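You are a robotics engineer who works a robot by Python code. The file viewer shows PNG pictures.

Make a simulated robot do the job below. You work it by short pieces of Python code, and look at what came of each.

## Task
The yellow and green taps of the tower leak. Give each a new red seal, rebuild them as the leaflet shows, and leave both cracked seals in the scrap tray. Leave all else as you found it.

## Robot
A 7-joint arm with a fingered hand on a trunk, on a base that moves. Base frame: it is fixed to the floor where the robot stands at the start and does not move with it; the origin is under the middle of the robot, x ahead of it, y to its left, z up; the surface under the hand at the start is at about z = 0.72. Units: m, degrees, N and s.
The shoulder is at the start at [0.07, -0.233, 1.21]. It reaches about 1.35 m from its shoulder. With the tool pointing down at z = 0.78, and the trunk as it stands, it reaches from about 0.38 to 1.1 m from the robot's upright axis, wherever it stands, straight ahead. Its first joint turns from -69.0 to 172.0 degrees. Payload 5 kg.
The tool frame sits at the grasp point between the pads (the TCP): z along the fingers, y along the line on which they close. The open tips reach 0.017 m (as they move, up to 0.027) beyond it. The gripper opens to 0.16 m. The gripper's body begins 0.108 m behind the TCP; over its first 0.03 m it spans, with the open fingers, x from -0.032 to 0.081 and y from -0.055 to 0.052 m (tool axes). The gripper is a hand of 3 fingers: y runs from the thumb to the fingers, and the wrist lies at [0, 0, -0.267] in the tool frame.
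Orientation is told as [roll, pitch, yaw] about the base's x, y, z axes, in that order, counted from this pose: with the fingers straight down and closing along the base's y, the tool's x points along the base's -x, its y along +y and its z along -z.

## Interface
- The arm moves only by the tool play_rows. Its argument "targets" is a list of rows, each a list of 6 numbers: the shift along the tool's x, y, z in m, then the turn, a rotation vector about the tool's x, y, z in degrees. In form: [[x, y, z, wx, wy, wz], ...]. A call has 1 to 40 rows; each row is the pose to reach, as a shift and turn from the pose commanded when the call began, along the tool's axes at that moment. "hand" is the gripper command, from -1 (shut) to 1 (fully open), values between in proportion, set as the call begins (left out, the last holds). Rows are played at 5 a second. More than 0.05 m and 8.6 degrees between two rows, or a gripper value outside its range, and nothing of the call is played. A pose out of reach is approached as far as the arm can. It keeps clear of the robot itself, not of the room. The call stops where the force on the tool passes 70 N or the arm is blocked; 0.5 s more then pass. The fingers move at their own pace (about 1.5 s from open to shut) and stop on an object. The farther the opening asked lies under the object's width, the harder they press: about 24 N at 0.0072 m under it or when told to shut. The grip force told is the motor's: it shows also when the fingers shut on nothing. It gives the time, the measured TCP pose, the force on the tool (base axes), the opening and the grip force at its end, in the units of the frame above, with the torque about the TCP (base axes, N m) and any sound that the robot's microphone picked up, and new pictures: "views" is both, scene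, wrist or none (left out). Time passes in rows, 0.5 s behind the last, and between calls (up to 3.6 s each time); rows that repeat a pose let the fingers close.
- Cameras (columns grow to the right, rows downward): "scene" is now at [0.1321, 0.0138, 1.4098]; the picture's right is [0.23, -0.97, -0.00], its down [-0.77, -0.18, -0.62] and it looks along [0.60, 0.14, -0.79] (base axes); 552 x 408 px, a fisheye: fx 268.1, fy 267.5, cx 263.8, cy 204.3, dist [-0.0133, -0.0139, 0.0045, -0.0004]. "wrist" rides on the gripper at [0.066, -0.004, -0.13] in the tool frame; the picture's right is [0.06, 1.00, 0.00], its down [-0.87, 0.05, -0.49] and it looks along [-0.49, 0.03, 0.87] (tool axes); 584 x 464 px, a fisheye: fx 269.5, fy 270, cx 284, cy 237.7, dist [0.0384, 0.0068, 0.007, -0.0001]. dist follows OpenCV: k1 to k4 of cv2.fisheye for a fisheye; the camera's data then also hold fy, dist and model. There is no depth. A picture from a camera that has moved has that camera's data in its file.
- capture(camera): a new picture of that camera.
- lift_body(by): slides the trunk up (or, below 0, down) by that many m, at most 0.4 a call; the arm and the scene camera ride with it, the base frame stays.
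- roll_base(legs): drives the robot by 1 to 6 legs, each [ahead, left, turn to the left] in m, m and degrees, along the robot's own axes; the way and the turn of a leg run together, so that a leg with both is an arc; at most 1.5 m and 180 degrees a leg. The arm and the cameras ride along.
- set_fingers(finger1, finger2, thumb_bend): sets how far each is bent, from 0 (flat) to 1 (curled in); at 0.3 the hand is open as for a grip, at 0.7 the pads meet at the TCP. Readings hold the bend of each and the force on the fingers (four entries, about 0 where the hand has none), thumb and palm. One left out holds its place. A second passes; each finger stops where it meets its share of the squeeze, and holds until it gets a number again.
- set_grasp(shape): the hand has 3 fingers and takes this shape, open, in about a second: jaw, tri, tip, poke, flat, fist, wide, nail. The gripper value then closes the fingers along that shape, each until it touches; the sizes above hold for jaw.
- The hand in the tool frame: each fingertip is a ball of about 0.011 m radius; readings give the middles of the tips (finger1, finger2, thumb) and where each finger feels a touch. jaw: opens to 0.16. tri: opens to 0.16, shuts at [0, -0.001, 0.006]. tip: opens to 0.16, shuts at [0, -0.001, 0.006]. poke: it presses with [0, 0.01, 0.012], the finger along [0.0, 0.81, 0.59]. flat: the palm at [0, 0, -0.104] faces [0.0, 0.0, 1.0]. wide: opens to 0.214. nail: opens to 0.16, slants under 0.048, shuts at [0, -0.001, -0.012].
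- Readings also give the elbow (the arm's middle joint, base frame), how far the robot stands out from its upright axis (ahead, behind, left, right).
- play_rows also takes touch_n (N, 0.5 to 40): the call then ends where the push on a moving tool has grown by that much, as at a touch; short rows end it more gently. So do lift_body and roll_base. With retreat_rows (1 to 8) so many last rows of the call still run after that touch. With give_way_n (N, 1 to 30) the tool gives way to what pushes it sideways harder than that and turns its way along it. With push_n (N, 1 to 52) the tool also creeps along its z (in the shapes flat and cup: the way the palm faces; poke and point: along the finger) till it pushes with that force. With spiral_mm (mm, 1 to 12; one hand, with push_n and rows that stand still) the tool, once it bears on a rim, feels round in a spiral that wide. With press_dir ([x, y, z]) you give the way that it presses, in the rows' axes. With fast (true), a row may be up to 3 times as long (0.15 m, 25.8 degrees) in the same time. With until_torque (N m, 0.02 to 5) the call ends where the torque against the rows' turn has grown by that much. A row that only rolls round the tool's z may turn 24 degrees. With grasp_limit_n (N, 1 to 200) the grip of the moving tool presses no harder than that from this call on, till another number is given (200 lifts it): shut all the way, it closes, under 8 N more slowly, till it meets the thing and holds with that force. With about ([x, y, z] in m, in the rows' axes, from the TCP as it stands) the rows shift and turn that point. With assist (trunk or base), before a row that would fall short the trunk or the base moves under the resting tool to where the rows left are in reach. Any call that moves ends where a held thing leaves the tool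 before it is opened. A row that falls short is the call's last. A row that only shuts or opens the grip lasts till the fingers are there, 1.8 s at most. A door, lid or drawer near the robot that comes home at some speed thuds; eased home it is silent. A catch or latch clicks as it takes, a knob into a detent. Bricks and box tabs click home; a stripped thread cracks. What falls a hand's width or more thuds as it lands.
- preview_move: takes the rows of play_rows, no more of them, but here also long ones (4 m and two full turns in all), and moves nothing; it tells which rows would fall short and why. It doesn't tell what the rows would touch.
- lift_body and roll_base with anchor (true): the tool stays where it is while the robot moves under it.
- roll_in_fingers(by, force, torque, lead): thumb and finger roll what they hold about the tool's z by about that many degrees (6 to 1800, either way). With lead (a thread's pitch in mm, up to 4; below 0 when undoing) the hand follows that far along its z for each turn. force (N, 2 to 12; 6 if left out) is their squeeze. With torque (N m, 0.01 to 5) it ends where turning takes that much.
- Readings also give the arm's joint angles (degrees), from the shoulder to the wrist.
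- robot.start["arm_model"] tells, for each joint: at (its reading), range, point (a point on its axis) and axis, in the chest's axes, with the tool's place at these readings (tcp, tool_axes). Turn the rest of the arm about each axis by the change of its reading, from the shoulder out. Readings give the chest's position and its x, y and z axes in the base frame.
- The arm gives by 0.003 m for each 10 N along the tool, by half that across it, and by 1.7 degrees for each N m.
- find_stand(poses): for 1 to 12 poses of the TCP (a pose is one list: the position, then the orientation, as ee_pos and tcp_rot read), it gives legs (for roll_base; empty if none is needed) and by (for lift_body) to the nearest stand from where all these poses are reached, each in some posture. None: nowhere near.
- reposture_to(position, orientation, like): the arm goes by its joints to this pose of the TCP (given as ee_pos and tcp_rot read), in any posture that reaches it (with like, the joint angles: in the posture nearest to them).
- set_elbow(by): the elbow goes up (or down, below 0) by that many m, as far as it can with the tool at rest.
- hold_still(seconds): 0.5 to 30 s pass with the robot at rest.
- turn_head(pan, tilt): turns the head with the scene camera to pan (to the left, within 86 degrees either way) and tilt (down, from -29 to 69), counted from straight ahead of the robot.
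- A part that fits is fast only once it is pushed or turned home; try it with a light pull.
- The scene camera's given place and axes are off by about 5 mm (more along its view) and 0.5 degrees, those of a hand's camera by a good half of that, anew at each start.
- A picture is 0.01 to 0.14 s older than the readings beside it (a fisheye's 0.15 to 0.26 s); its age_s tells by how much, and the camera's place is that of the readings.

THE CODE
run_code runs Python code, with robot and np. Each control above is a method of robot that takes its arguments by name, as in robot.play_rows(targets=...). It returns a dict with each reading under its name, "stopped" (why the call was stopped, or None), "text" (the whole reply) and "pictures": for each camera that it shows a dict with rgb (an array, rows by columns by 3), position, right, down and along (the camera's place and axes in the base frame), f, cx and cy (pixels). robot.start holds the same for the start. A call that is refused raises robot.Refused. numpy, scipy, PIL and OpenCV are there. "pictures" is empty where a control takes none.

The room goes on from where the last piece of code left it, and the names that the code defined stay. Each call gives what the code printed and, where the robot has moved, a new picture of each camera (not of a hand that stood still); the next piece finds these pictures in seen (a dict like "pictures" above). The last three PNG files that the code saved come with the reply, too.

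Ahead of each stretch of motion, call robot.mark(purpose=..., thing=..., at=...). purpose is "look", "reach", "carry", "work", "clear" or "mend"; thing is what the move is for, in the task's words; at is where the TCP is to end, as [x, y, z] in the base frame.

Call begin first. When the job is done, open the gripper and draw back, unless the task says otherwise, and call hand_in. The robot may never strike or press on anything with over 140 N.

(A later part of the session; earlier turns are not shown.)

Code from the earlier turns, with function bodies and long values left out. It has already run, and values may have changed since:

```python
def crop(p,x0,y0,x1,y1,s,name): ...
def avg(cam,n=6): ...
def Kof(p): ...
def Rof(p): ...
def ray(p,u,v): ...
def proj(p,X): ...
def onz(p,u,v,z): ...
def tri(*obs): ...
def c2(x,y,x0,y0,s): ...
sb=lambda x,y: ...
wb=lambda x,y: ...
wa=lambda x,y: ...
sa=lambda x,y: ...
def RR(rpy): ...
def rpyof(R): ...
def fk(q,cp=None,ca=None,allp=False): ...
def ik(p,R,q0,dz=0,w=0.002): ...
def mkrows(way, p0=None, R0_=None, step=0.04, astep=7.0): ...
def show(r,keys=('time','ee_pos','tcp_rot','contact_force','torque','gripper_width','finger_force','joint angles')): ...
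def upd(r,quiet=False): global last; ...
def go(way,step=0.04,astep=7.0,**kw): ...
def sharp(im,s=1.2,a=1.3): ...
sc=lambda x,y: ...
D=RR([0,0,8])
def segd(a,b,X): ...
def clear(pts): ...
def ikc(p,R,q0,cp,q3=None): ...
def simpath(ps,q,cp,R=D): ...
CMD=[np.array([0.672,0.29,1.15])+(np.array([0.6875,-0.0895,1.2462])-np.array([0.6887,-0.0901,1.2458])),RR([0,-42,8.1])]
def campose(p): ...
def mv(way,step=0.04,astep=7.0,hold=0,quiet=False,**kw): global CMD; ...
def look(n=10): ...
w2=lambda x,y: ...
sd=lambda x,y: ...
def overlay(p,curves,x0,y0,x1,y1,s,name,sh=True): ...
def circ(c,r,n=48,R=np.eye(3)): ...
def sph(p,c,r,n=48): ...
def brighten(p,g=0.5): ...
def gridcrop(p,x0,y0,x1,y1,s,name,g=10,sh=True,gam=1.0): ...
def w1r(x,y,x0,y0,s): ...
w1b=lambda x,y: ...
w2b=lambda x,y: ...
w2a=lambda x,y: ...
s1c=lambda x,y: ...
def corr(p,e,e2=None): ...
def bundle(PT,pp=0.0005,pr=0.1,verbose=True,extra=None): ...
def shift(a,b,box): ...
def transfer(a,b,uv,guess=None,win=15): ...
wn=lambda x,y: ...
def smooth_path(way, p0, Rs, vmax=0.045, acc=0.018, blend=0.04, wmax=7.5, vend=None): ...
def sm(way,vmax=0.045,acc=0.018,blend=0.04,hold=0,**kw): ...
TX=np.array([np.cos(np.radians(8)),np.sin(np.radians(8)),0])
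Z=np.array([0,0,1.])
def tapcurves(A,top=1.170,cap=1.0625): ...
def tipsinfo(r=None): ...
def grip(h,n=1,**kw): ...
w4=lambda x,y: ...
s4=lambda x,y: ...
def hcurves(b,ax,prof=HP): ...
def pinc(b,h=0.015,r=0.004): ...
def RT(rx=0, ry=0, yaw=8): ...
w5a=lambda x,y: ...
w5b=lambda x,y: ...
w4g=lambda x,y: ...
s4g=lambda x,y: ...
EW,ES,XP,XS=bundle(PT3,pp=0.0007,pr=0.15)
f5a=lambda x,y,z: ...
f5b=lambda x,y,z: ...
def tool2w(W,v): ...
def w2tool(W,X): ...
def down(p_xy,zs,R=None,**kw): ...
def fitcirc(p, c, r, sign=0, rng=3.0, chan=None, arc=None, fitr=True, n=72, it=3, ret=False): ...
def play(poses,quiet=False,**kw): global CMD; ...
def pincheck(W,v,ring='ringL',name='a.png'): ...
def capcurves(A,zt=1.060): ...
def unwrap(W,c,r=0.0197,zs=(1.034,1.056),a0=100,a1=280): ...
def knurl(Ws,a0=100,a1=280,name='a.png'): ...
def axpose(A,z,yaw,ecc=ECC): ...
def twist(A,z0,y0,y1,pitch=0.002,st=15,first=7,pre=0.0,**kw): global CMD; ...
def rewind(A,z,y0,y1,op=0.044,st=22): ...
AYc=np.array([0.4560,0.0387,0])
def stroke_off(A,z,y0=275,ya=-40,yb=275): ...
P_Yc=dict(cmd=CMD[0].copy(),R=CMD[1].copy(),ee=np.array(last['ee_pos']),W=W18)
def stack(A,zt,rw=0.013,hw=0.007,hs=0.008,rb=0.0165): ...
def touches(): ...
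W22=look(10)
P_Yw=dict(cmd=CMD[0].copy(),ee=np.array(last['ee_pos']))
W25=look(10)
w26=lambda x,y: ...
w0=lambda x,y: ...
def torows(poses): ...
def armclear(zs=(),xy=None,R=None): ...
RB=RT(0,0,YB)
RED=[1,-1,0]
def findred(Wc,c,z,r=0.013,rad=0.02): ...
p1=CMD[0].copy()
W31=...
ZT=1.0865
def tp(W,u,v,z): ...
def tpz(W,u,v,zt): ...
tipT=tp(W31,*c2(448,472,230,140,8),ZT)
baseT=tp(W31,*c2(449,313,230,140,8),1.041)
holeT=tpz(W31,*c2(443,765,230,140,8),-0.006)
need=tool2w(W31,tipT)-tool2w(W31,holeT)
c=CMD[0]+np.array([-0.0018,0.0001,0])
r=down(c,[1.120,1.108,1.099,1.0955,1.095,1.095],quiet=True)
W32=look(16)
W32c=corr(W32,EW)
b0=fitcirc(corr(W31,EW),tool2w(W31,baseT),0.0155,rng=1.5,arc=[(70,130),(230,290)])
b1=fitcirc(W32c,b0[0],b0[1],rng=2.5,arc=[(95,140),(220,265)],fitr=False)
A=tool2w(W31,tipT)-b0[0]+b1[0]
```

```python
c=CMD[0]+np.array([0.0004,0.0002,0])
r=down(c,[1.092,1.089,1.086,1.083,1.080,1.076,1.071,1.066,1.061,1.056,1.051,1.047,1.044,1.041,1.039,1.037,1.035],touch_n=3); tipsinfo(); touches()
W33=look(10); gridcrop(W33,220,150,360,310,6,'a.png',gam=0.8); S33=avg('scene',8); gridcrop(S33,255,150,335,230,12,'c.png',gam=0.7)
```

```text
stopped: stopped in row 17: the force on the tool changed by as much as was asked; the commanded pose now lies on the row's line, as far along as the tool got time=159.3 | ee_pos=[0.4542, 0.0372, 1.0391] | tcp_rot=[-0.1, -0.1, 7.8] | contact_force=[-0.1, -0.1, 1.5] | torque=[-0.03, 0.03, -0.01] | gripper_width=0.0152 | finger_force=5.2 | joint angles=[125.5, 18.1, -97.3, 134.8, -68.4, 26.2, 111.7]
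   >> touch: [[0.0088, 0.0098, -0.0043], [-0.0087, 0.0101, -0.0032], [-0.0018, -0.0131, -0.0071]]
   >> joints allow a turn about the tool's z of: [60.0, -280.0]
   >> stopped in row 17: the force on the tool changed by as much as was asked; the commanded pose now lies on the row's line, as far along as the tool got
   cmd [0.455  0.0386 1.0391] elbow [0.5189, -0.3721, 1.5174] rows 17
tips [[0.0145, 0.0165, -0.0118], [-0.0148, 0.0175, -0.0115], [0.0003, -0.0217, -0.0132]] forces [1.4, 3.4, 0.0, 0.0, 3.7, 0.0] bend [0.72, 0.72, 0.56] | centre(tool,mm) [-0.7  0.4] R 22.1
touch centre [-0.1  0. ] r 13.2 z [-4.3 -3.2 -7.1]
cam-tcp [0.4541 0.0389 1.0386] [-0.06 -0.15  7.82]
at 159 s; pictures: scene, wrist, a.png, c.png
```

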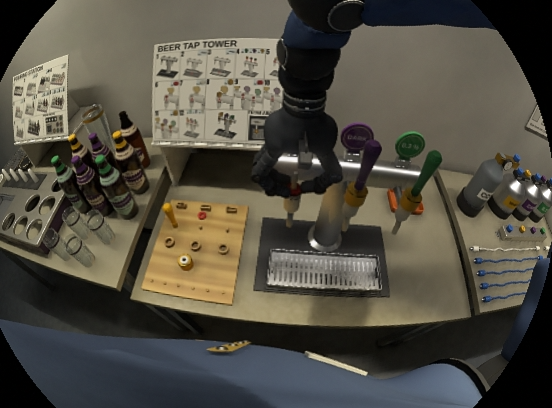

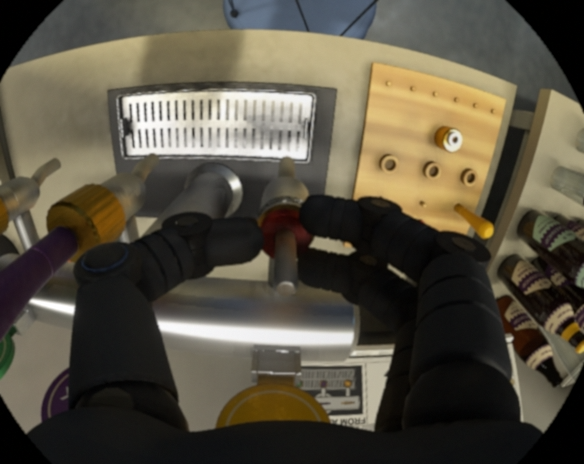

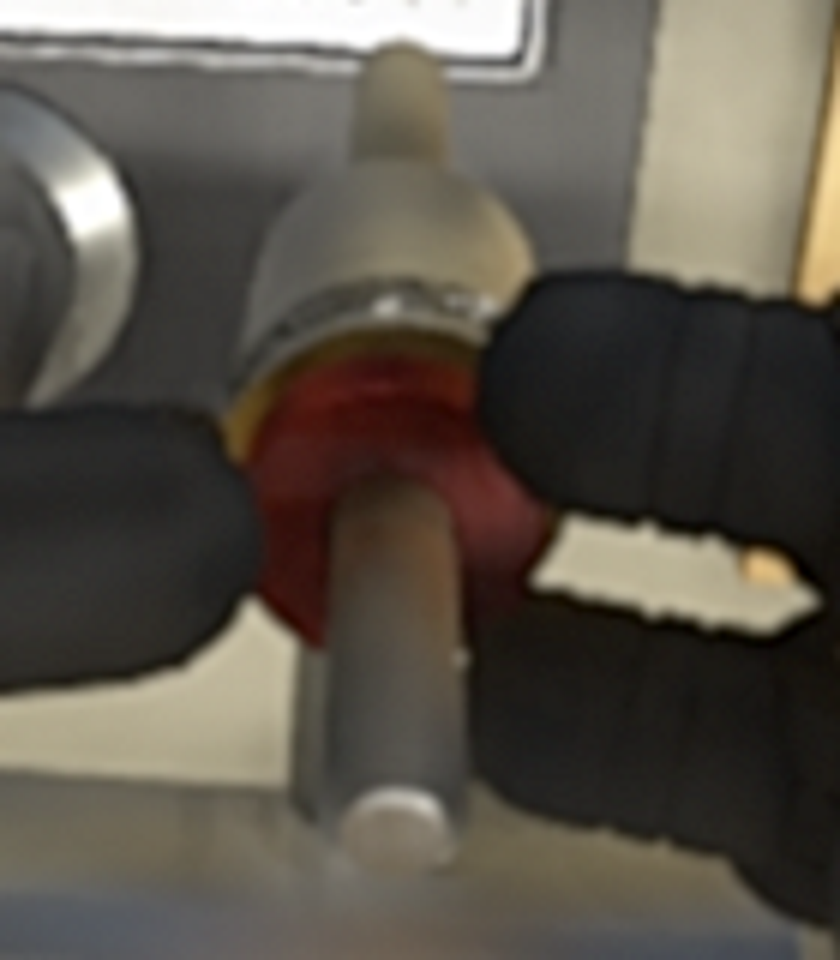

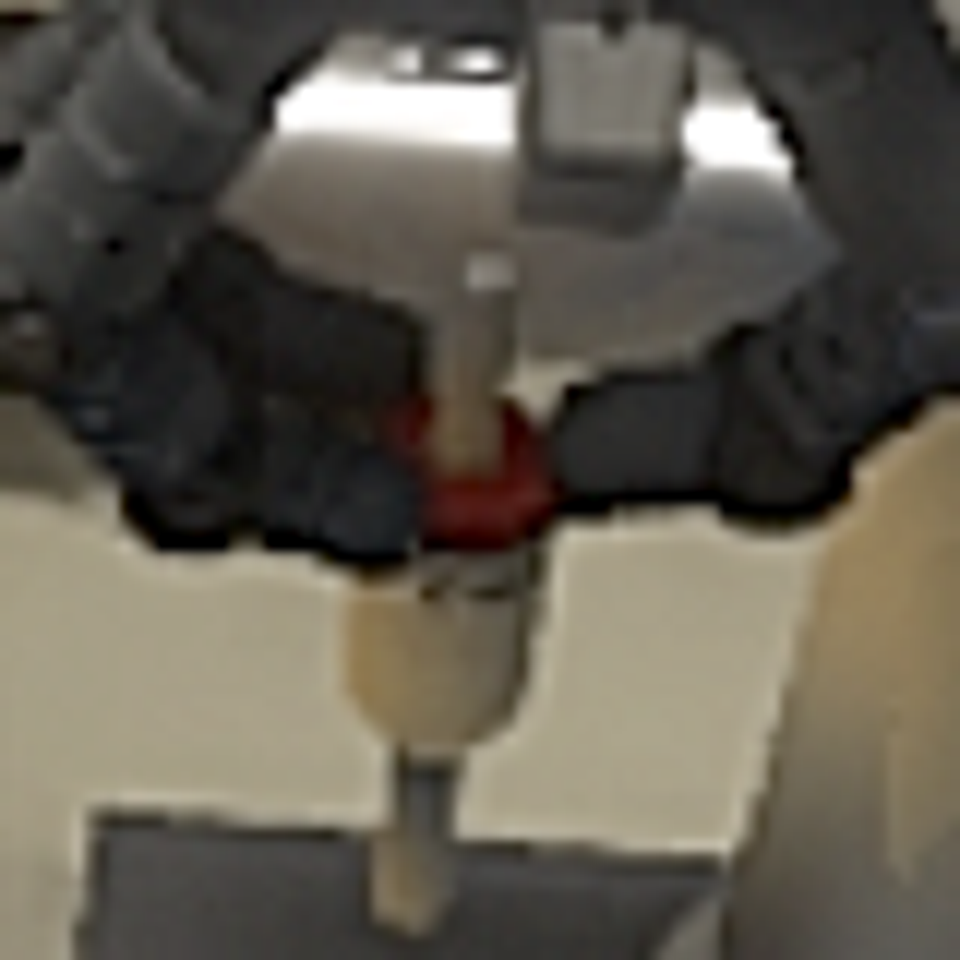

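```python
robot.mark(purpose='clear',thing='new red seal for the yellow tap',at=list(CMD[0]+0.07*Z))
p1=CMD[0].copy()
r=play([(p1+0.001*Z,D)]*3,hand=0.036/0.08-1,quiet=True); print(r['gripper_width']); Wr=look(8); gridcrop(Wr,220,150,360,310,5,'b.png',gam=0.8)
gW=P_Yw['cmd']+0.0006*Z
robot.mark(purpose='reach',thing='white ring of the yellow tap',at=list(gW))
r=sm([(p1+0.082*Z,D,0.025),(np.array([0.415,0.21,1.11]),D,0.08),(gW+0.11*Z,D,0.05),(gW+0.003*Z,D)],hold=1)
W34=look(10); gridcrop(W34,200,150,380,310,5,'a.png',gam=0.8)
f=fitcirc(corr(W34,EW),[gW[0],gW[1]+0.0015,0.7695],0.0118,rng=2.5); print(f,w2tool(W34,f[0]))
```

```text
0.0339
cam-tcp [0.4542 0.0383 1.0401] [-0.14 -0.13  7.77]
stopped: None time=165.4 | ee_pos=[0.3775, 0.2999, 0.765] | tcp_rot=[-0.2, -0.1, 7.8] | contact_force=[0.2, -0.2, -0.7] | torque=[-0.01, -0.02, -0.01] | gripper_width=0.0339 | finger_force=0.2 | joint angles=[108.1, -20.0, -111.9, 114.0, -58.1, 4.6, 124.1]
   >> joints allow a turn about the tool's z of: [50.0, -300.0]
   cmd [0.3768 0.3005 0.7658] elbow [0.5637, -0.0079, 1.35] rows 18
cam-tcp [0.3776 0.3003 0.7651] [-0.2  -0.17  7.82]
(array([0.3783, 0.3018, 0.7695]), np.float64(0.01218221423205927), np.float64(0.08795157129636055)) [-0.0009  0.0014 -0.0044]
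at 165 s; pictures: scene, wrist, b.png, a.png
```

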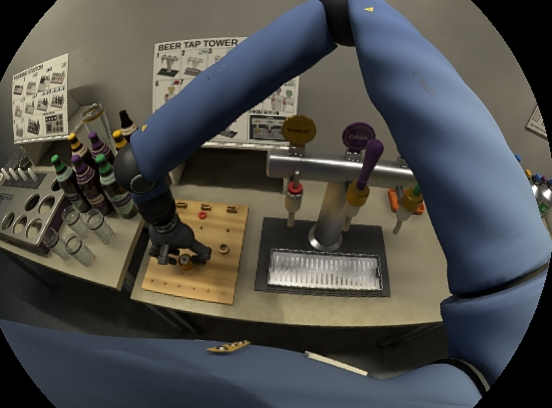

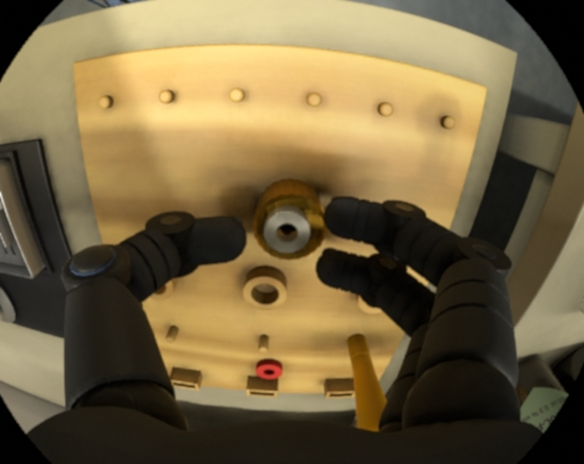

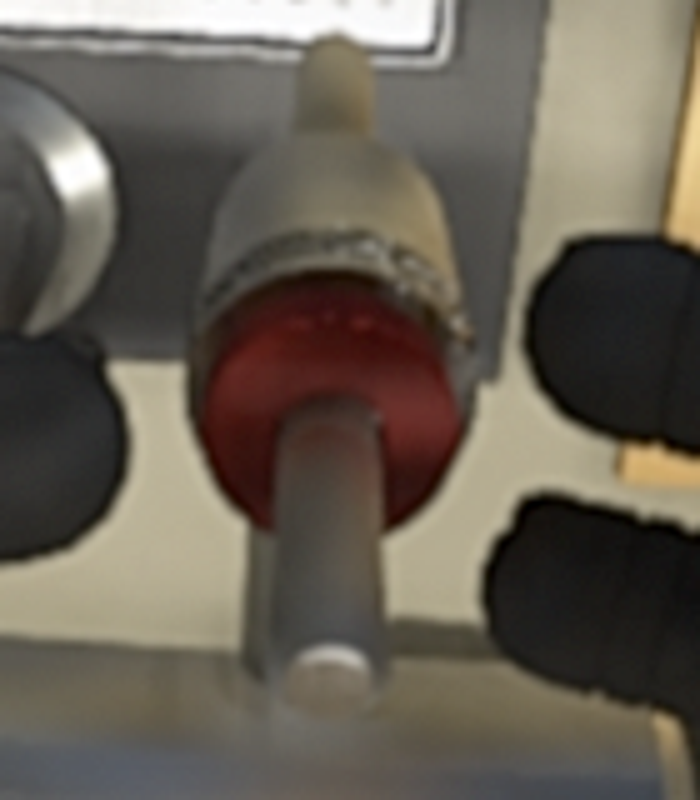

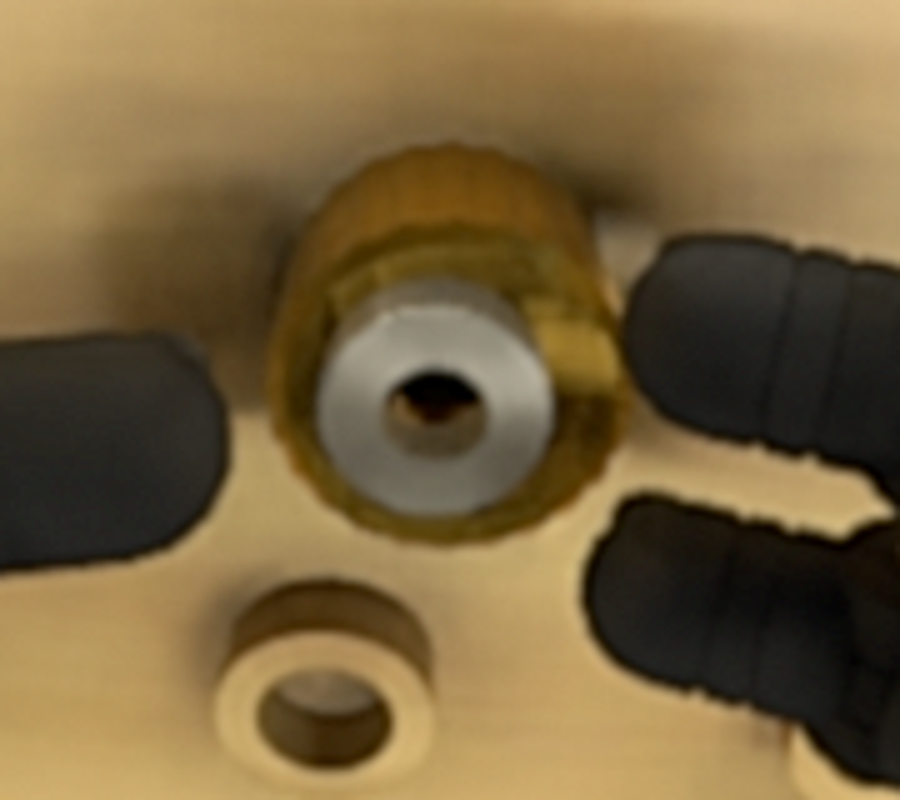

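```python
def pinch(p,R=None,n=7,lim=6):
    R=CMD[1] if R is None else R
    r=play([((CMD[0]+p)/2,R)]+[(p,R)]*(n-1),hand=-1,grasp_limit_n=lim,quiet=True)
    if r['finger_force']<0.65*lim: r=upd(robot.hold_still(seconds=0.5),True)
    print('width',r['gripper_width'],'force',r['finger_force'],r['contact_force']); tipsinfo(); touches(); return r
g=CMD[0]+0.0005*TX; g[2]=0.7628
r=pinch(g)
robot.mark(purpose='carry',thing='white ring of the yellow tap',at=[0.4555,0.0378,1.049])
if 0.009<r['gripper_width']<0.015:
    hov=np.array([0.4555,0.0378,1.128])
    r=play([(g+Z*d,D) for d in (0.004,0.012)]+smooth_path([(g+0.12*Z,D,0.05),(np.array([0.415,0.21,1.115]),D,0.08),(hov,D)],g+0.012*Z,D)+[(hov,D)]); tipsinfo(); touches()
    W35=look(20); gridcrop(W35,230,140,350,280,8,'a.png',gam=0.8)
```

```text
width 0.0122 force 4.5 [0.5, 0.3, 0.3]
tips [[0.0145, 0.0165, -0.0121], [-0.0155, 0.0145, -0.0118], [0.0003, -0.0201, -0.0138]] forces [2.6, 1.3, 0.0, 0.1, 3.3, 0.0] bend [0.72, 0.73, 0.57] | centre(tool,mm) [0.5 0.9] R 21.0
touch centre [1.1 0.5] r 11.9 z [-4.2 -5.8 -9.1]
stopped: None time=172.0 | ee_pos=[0.4543, 0.0369, 1.1281] | tcp_rot=[-0.1, -0.1, 7.8] | contact_force=[-0.2, 0.2, 0.5] | torque=[-0.02, 0.0, -0.01] | gripper_width=0.0099 | finger_force=4.4 | joint angles=[131.5, 20.2, -92.7, 131.2, -71.2, 36.4, 108.4]
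   >> touch: [[0.0087, 0.0087, -0.0019], [-0.0091, 0.0073, -0.0037], [0.0008, -0.0112, -0.0081]]
   >> joints allow a turn about the tool's z of: [60.0, -280.0]
   cmd [0.4555 0.0378 1.128 ] elbow [0.4766, -0.3915, 1.5601] rows 18
tips [[0.0158, 0.016, -0.0108], [-0.0155, 0.0145, -0.0118], [-0.0003, -0.0188, -0.0129]] forces [4.6, 3.4, 0.0, 0.1, 5.1, 0.0] bend [0.72, 0.73, 0.57] | centre(tool,mm) [0.8 1.8] R 20.6
touch centre [0.4 0.5] r 11.7 z [-1.9 -3.7 -8.1]
cam-tcp [0.4552 0.0387 1.127 ] [-0.16 -0.18  7.82]
at 172 s; pictures: scene, wrist, a.png
```

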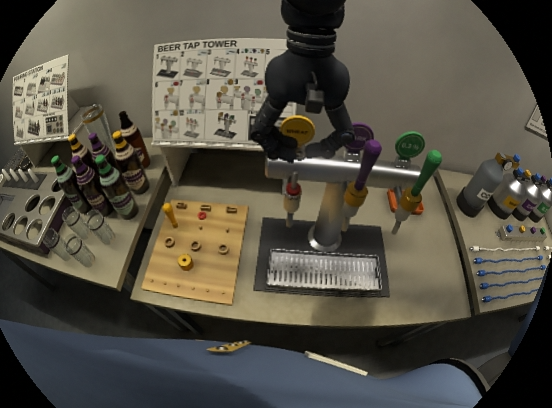

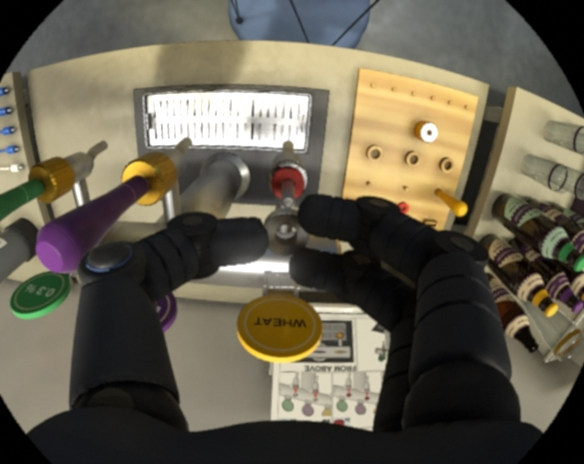

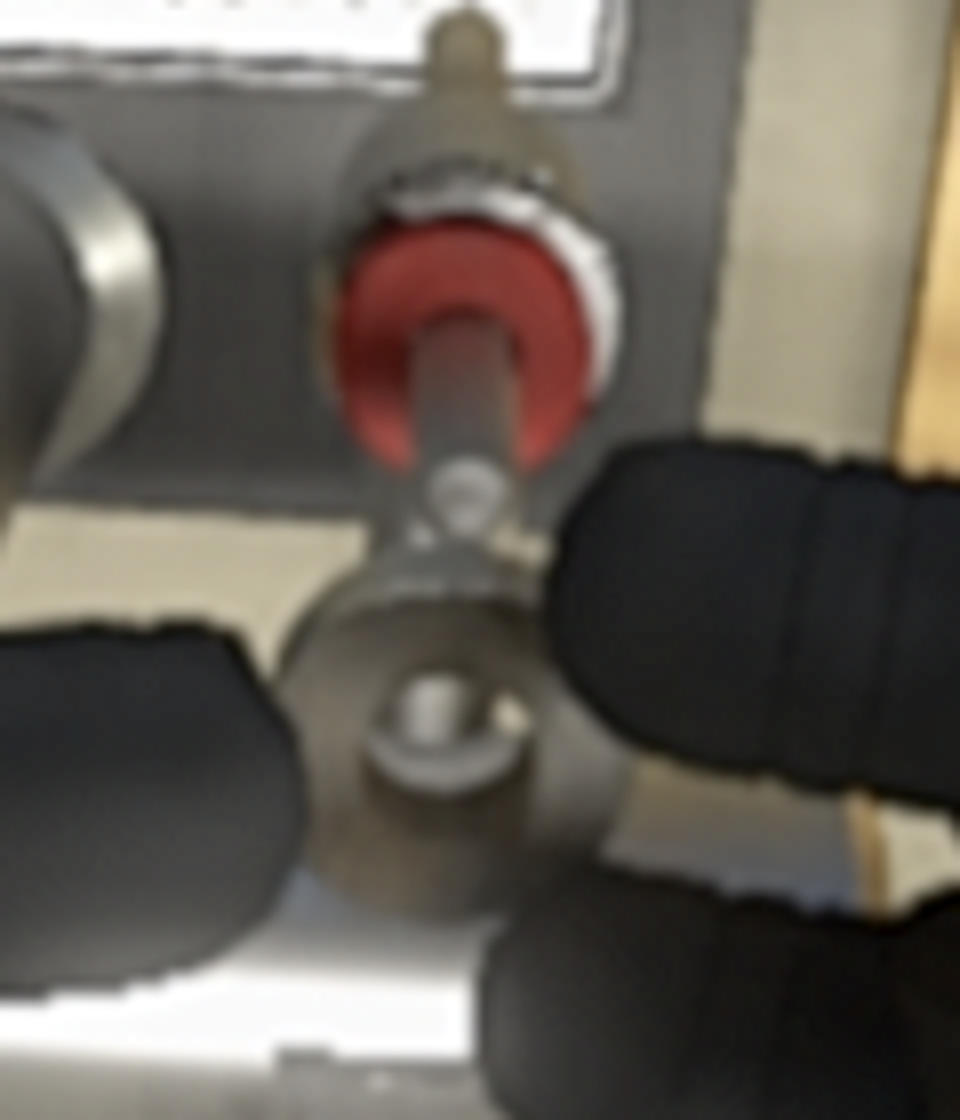

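```python
tipT=tp(W35,*c2(467,492,230,140,8),ZT); holeT=tpz(W35,*c2(450,754,230,140,8),-0.0075); need=tool2w(W35,tipT)-tool2w(W35,holeT); print(tipT,holeT,need)
s0=fitcirc(corr(W35,EW),onz(corr(W35,EW),*c2(465,360,230,140,8),1.048),0.0133,sign=-1,chan=RED,rng=1.5,arc=[(50,130),(240,320)],fitr=False); print(s0)
c=CMD[0]+np.array([need[0],need[1],0])
r=down(c,[1.120,1.108,1.100,1.0965,1.096,1.096],quiet=True)
W36=look(16); W36c=corr(W36,EW)
s1=fitcirc(W36c,s0[0],0.0133,sign=-1,chan=RED,rng=2.5,arc=[(100,150),(225,275)],fitr=False); print(s1)
A=tool2w(W35,tipT)-s0[0]+s1[0]; print('need',A-tool2w(W36,holeT))
overlay(W36c,[circ(s1[0],s1[1]),circ(A,0.0035,20),circ(tool2w(W36,holeT),0.0053,30)],230,140,350,280,8,'a.png')
```

```text
[-0.0012  0.0028  0.0405] [ 0.      0.001  -0.0075] [ 0.0011  0.0018 -0.048 ]
(array([0.4574, 0.0418, 1.048 ]), 0.0133, np.float64(0.20309699687019866))
cam-tcp [0.4555 0.0402 1.0938] [-0.24 -0.09  7.83]
(array([0.4548, 0.0387, 1.048 ]), 0.0133, np.float64(0.3075681088829316))
need [-0.0018 -0.0027 -0.0148]
at 173 s; pictures: scene, wrist, a.png
```

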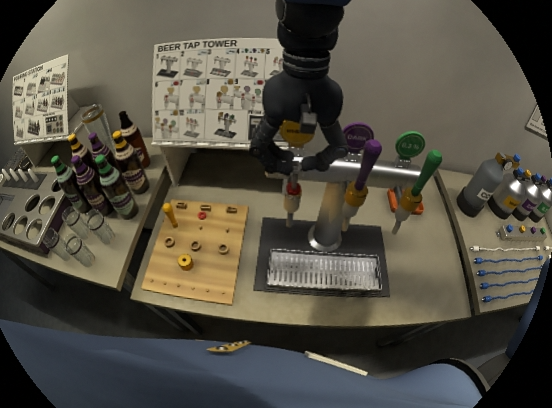

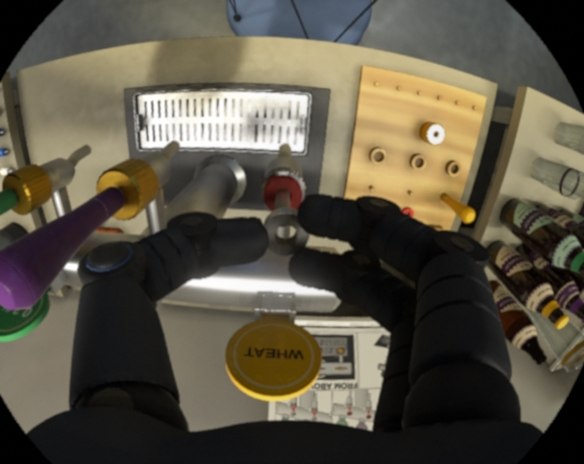

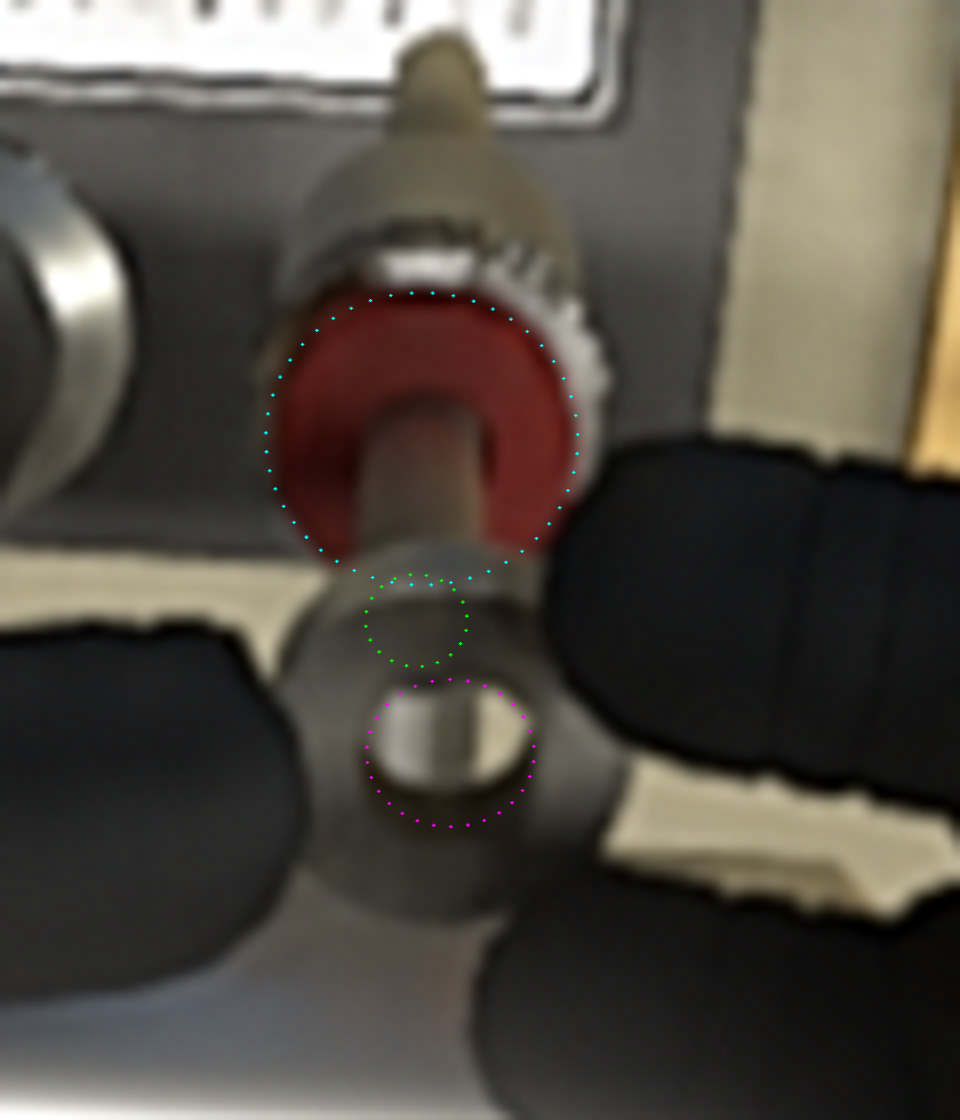

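```python
def creep(d,dz,n=4,hold=1,**kw):
    p0=CMD[0].copy(); d=np.array([d[0],d[1],dz]); ps=[(p0+d*(i+1)/n,CMD[1]) for i in range(n)]; ps+=[ps[-1]]*hold
    return play(ps,quiet=True,**kw)
r=creep([-0.0008,-0.0023],-0.004)
W37=look(16); W37c=corr(W37,EW)
s2=fitcirc(W37c,s1[0],0.0133,sign=-1,chan=RED,rng=3,arc=[(100,150),(225,275)],fitr=False); print(s2)
A=tool2w(W35,tipT)-s0[0]+s2[0]+0.001*TX; print('need',A-tool2w(W37,holeT))
overlay(W37c,[circ(s2[0]+0.001*TX,s2[1]),circ(A,0.0035,20),circ(tool2w(W37,holeT),0.0053,30)],230,140,350,280,8,'a.png')
```

```text
cam-tcp [0.4537 0.0391 1.092 ] [-0.05 -0.2   7.78]
(array([0.4542, 0.0396, 1.048 ]), 0.0133, np.float64(0.10218989097338921))
need [ 0.0004 -0.0007 -0.013 ]
at 175 s; pictures: scene, wrist, a.png
```

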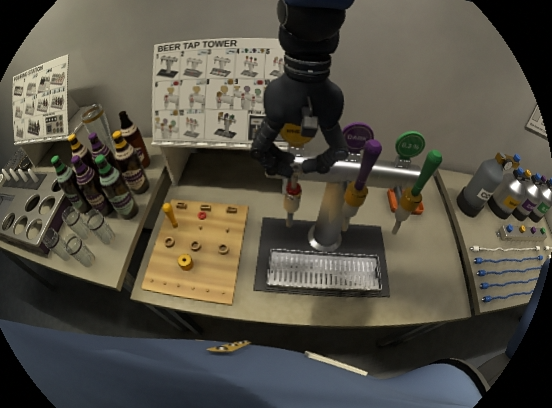

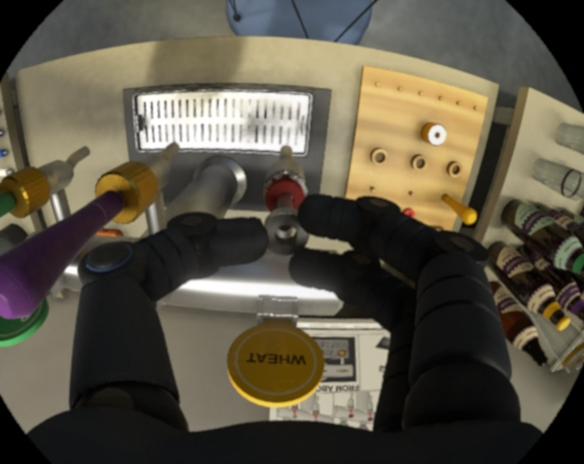

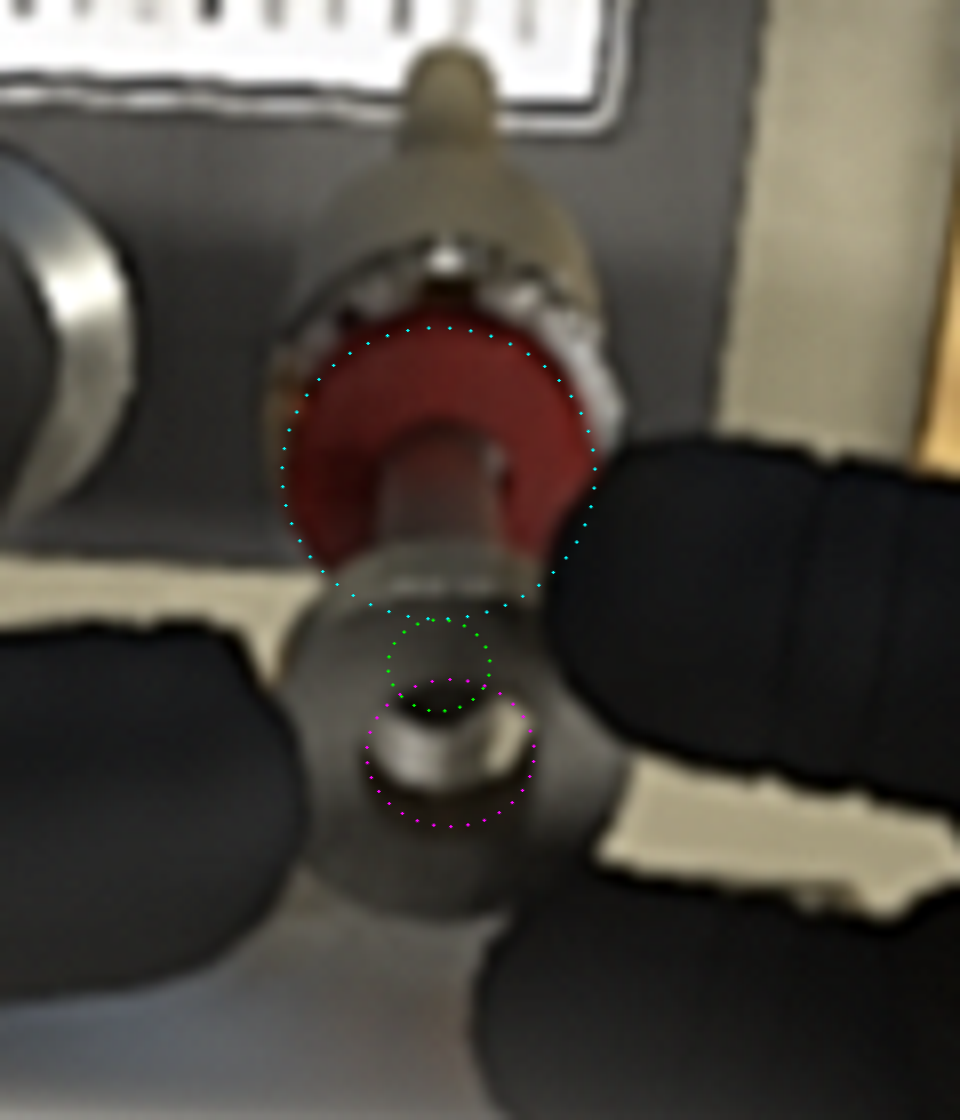

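```python
c=CMD[0]+np.array([0.0002,-0.0004,0])
r=down(c,[1.090,1.0875,1.085,1.082,1.078,1.073,1.068,1.063,1.058,1.054,1.051,1.048,1.046,1.044,1.042],touch_n=3); tipsinfo(); touches()
W38=look(10); gridcrop(W38,220,150,360,310,6,'a.png',gam=0.8)
```

```text
stopped: stopped in row 14: the force on the tool changed by as much as was asked; the commanded pose now lies on the row's line, as far along as the tool got time=177.8 | ee_pos=[0.4551, 0.0363, 1.0489] | tcp_rot=[-0.1, -0.1, 7.8] | contact_force=[0.2, 1.2, 1.5] | torque=[0.04, -0.01, 0.04] | gripper_width=0.0097 | finger_force=5.1 | joint angles=[125.8, 18.5, -96.5, 134.5, -69.0, 27.3, 111.3]
   >> touch: [[0.0092, 0.0095, -0.0029], [-0.0091, 0.0066, -0.003], [0.0024, -0.0114, -0.0068]]
   >> joints allow a turn about the tool's z of: [60.0, -280.0]
   >> stopped in row 14: the force on the tool changed by as much as was asked; the commanded pose now lies on the row's line, as far along as the tool got
   cmd [0.456  0.0369 1.0489] elbow [0.5149, -0.3753, 1.5208] rows 15
tips [[0.0148, 0.0162, -0.0115], [-0.0148, 0.0131, -0.0112], [-0.0003, -0.0188, -0.0129]] forces [5.4, 4.4, 0.0, 0.0, 4.8, 0.1] bend [0.72, 0.73, 0.57] | centre(tool,mm) [1.4 1.2] R 20.1
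touch centre [1.2 0.5] r 12.0 z [-2.9 -3.  -6.8]
cam-tcp [0.4552 0.0367 1.048 ] [-0.11 -0.13  7.8 ]
at 178 s; pictures: scene, wrist, a.png
```

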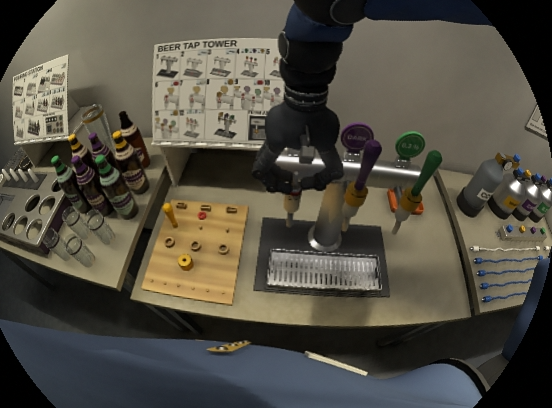

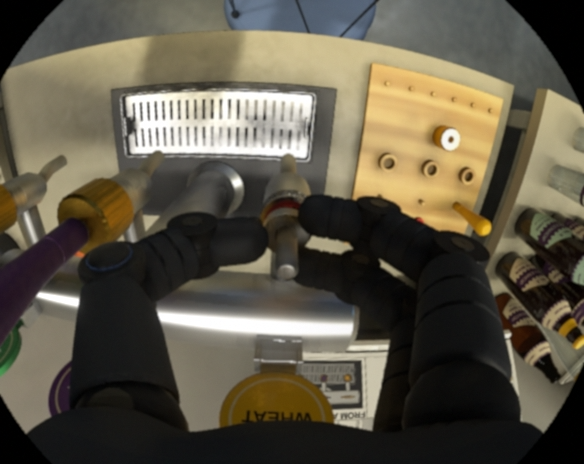

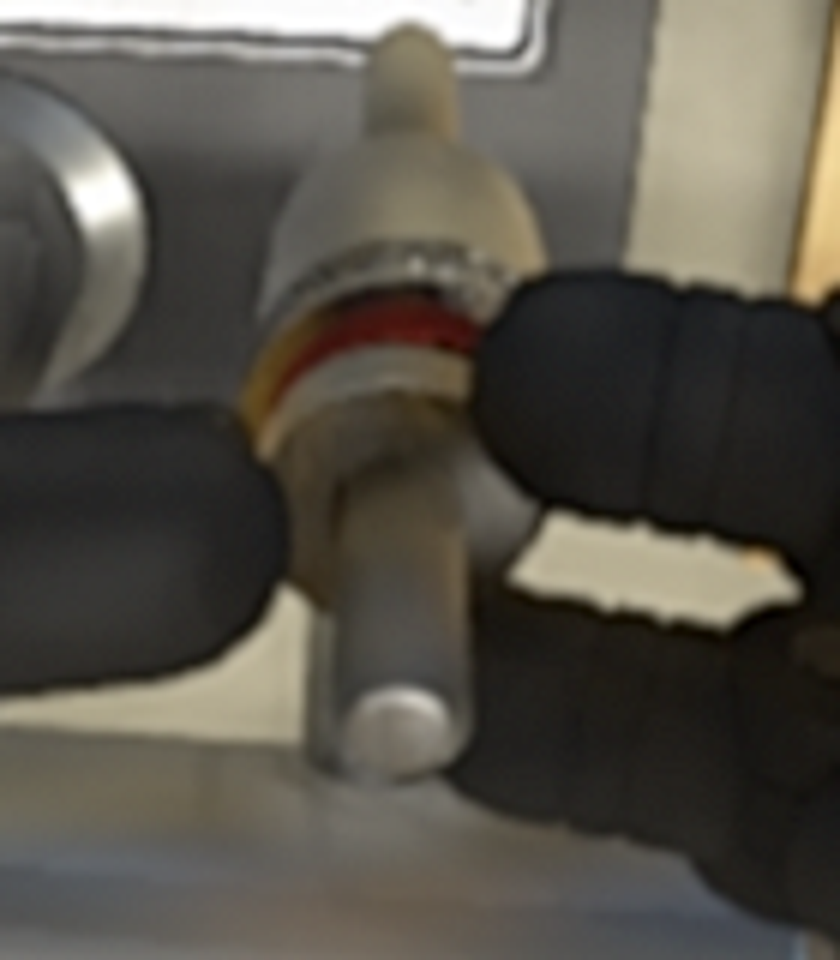

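```python
robot.mark(purpose='clear',thing='white ring of the yellow tap',at=list(CMD[0]+0.07*Z))
p1=CMD[0].copy()
r=play([(p1+0.001*Z,D)]*3,hand=0.036/0.08-1,quiet=True); Wr=look(8); gridcrop(Wr,220,150,360,310,5,'b.png',gam=0.8)
gC=P_Yc['cmd']+0.0015*Z; RC=RT(0,0,140)
robot.mark(purpose='reach',thing='brass cap of the yellow tap',at=list(gC))
r=sm([(p1+0.075*Z,D,0.025),(np.array([0.415,0.21,1.11]),RT(0,0,60),0.08),(gC+0.15*Z,RT(0,0,125),0.05),(gC+0.07*Z,RC)],quiet=True)
r=upd(robot.set_grasp(shape='jaw'),True)
W39=look(10); W39c=corr(W39,EW)
f=fitcirc(W39c,[0.3778,0.3036,0.7623],0.0057,sign=1,rng=3); print(f,w2tool(W39,f[0]))
overlay(W39c,[circ(f[0],f[1],20),circ(f[0],0.0185)],220,110,360,250,6,'a.png')
```

```text
cam-tcp [0.4541 0.0372 1.0484] [-0.23 -0.16  7.73]
cam-tcp [0.3784 0.3058 0.8234] [  0.29   0.16 139.61]
(array([0.3772, 0.3059, 0.7623]), np.float64(0.0053914318353781646), np.float64(0.05876290123468057)) [-0.0012  0.0004  0.0611]
at 186 s; pictures: scene, wrist, b.png, a.png
```

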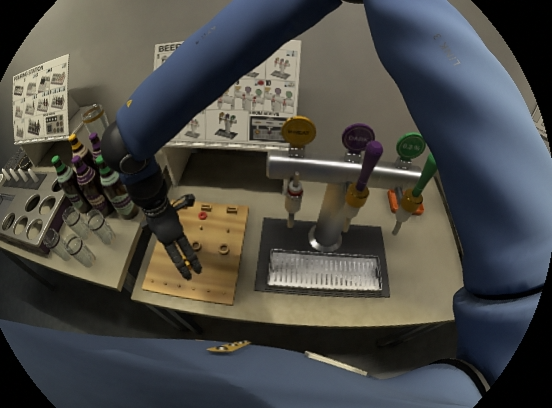

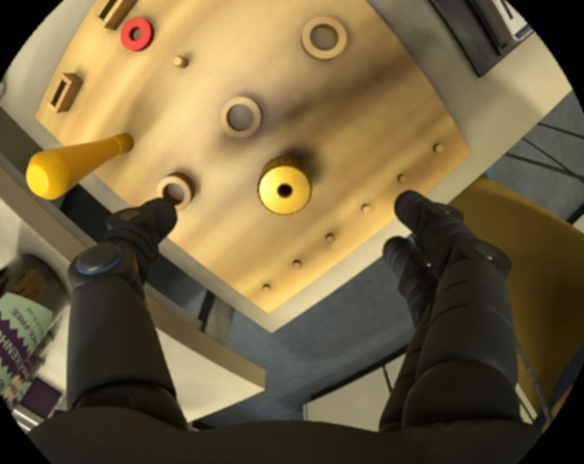

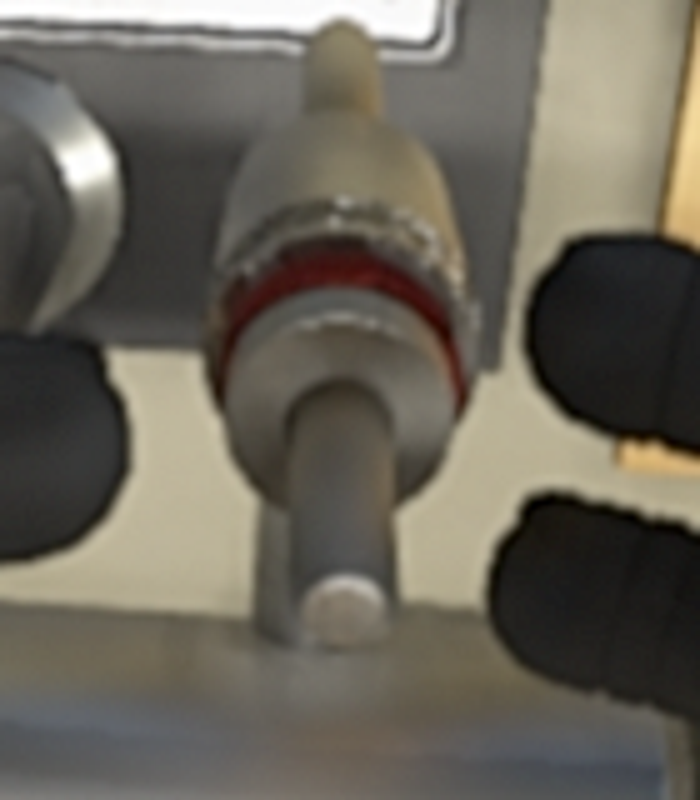

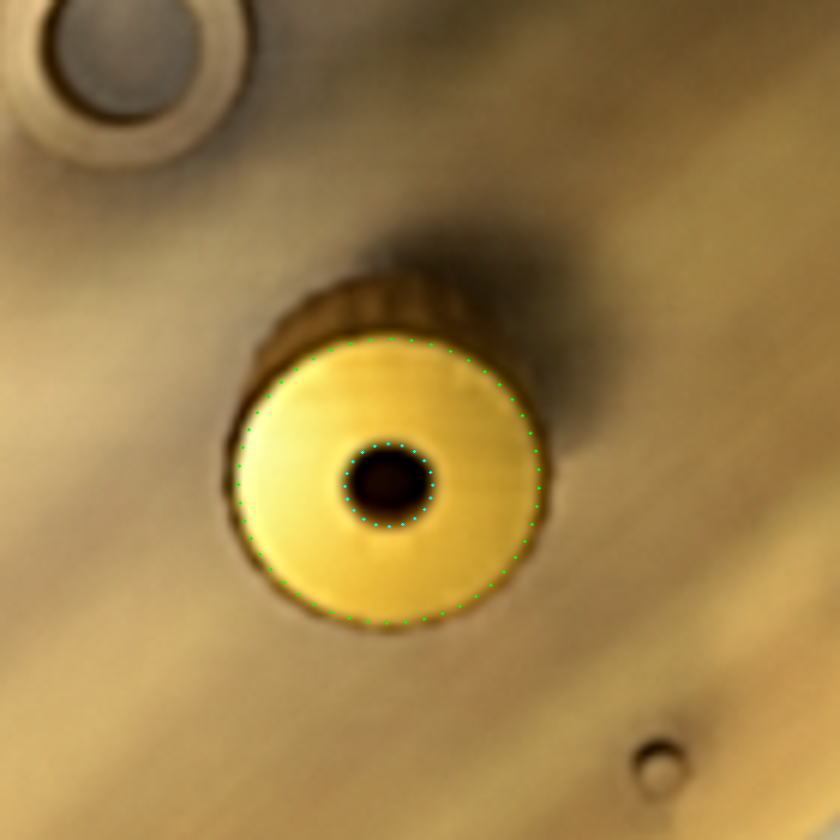

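```python
g=gC+RC@np.array([-0.0008,0,0]); g[2]=0.7535
r=play([(np.array([g[0],g[1],z]),RC) for z in (0.818,0.810,0.800,0.789,0.778,0.768,0.760,0.755,0.7535)],hand=0.052/0.08-1,quiet=True); print(r['contact_force'],r['gripper_width'])
r=play([(g,RC)]*3,hand=-1,grasp_limit_n=20,quiet=True); tipsinfo(); touches(); print(r['finger_force'])
Wg=look(6)
robot.mark(purpose='carry',thing='brass cap of the yellow tap',at=[0.455,0.0383,1.056])
if 0.027<r['gripper_width']<0.037:
    hov,R275=axpose(AYc,1.125,275)
    r=play([(g+Z*d,RC) for d in (0.003,0.010)]+smooth_path([(g+0.12*Z,RT(0,0,175),0.05),(np.array([0.415,0.21,1.125]),RT(0,0,235),0.08),(hov,R275)],g+0.010*Z,RC)+[(hov,R275)]); tipsinfo(); touches()
    W40=look(20); gridcrop(W40,200,130,380,310,6,'a.png')
```

```text
[-0.4, -0.2, -0.8] 0.0533
tips [[0.0145, 0.0257, 0.0059], [-0.0144, 0.0233, 0.0054], [0.0001, -0.0298, 0.0054]] forces [3.8, 4.1, 0.0, 0.0, 8.4, 0.1] bend [0.63, 0.64, 0.61] | centre(tool,mm) [ 2.1 -0.7] R 29.2
touch centre [1.8 0.3] r 20.2 z [6.3 6.  5. ]
13.7
cam-tcp [0.3764 0.3051 0.7509] [  0.24   0.16 139.56]
stopped: None time=195.5 | ee_pos=[0.4555, 0.0362, 1.1247] | tcp_rot=[-0.1, -0.1, -84.7] | contact_force=[-0.1, -0.1, -1.7] | torque=[0.03, -0.04, -0.02] | gripper_width=0.032 | finger_force=19.7 | joint angles=[141.8, 18.9, -104.9, 131.8, -57.3, 37.8, -157.6]
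   >> touch: [[0.0119, 0.0186, 0.0066], [-0.0093, 0.0173, 0.0061], [-0.0005, -0.0204, 0.0046]]
   >> joints allow a turn about the tool's z of: [330.0, -10.0]
   cmd [0.4548 0.0383 1.125 ] elbow [0.4134, -0.3805, 1.6283] rows 24
tips [[0.0148, 0.0253, 0.0056], [-0.0144, 0.0233, 0.0054], [-0.0001, -0.0297, 0.0036]] forces [9.1, 9.3, 0.0, 0.0, 18.1, 0.1] bend [0.63, 0.64, 0.61] | centre(tool,mm) [ 1.9 -0.7] R 29.0
touch centre [2.4 0.2] r 20.8 z [6.6 6.1 4.6]
cam-tcp [0.4538 0.037  1.1238] [ -0.17  -0.19 -84.88]
at 196 s; pictures: scene, wrist, a.png
```

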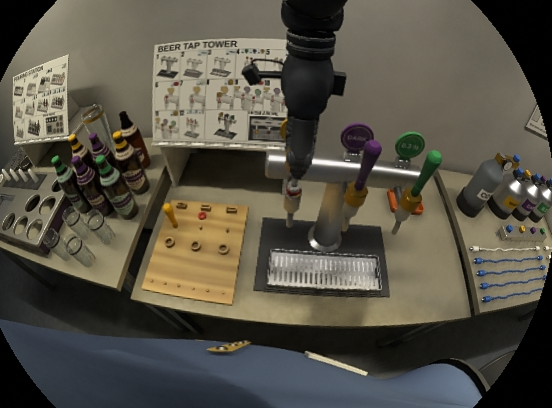

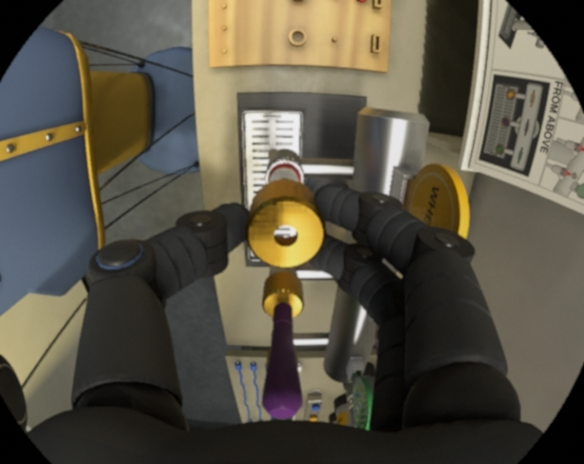

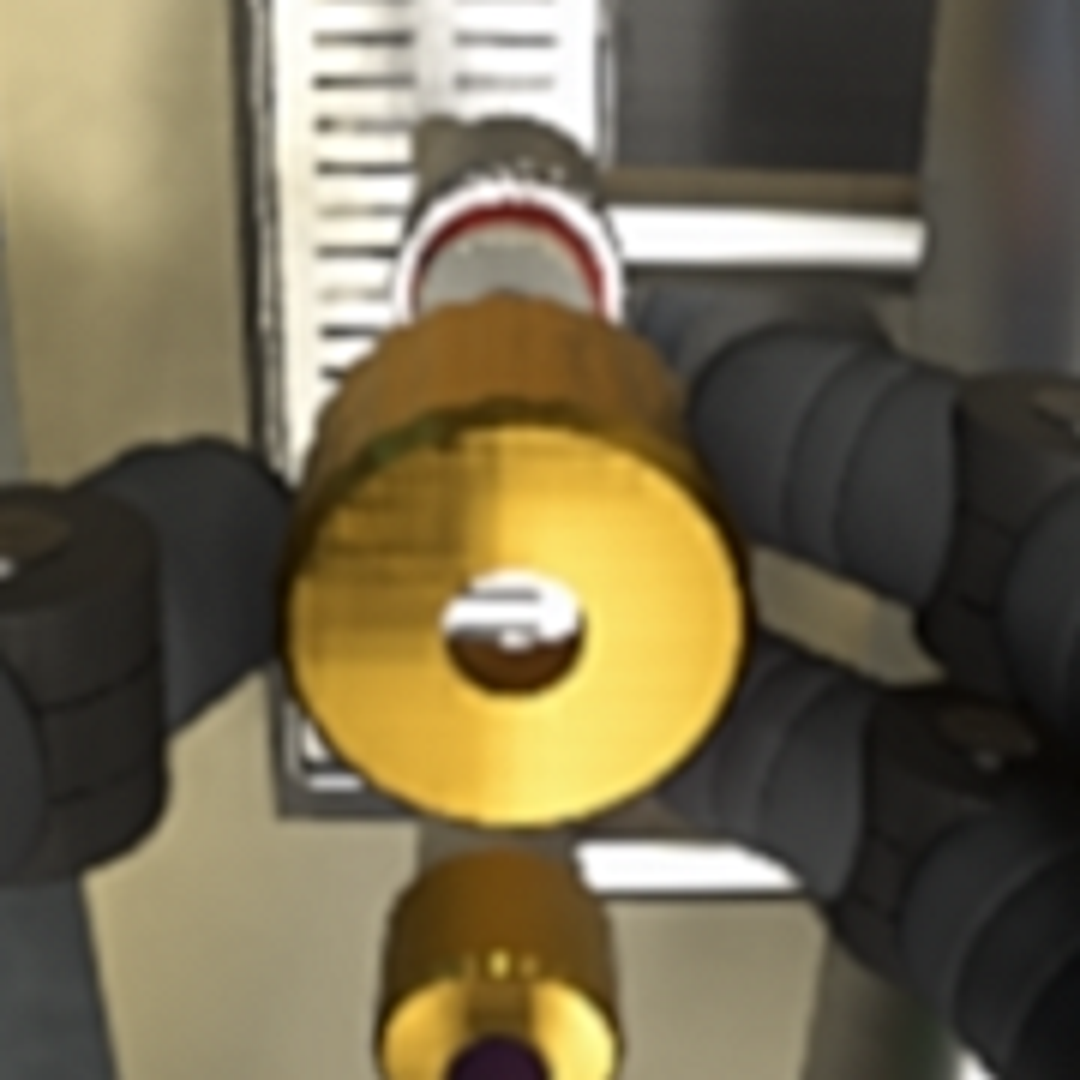

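```python
c=CMD[0]+np.array([0,0.0010,0])
r=down(c,[1.119,1.110,1.101,1.094,1.090,1.0885,1.088,1.088],quiet=True); print(r['contact_force'])
W41=look(16); gridcrop(W41,230,160,350,280,8,'a.png',gam=0.8)
```

```text
[-1.4, 0.2, -0.8]
cam-tcp [0.4539 0.0405 1.0876] [ -0.27  -0.19 -85.01]
at 198 s; pictures: scene, wrist, a.png
```

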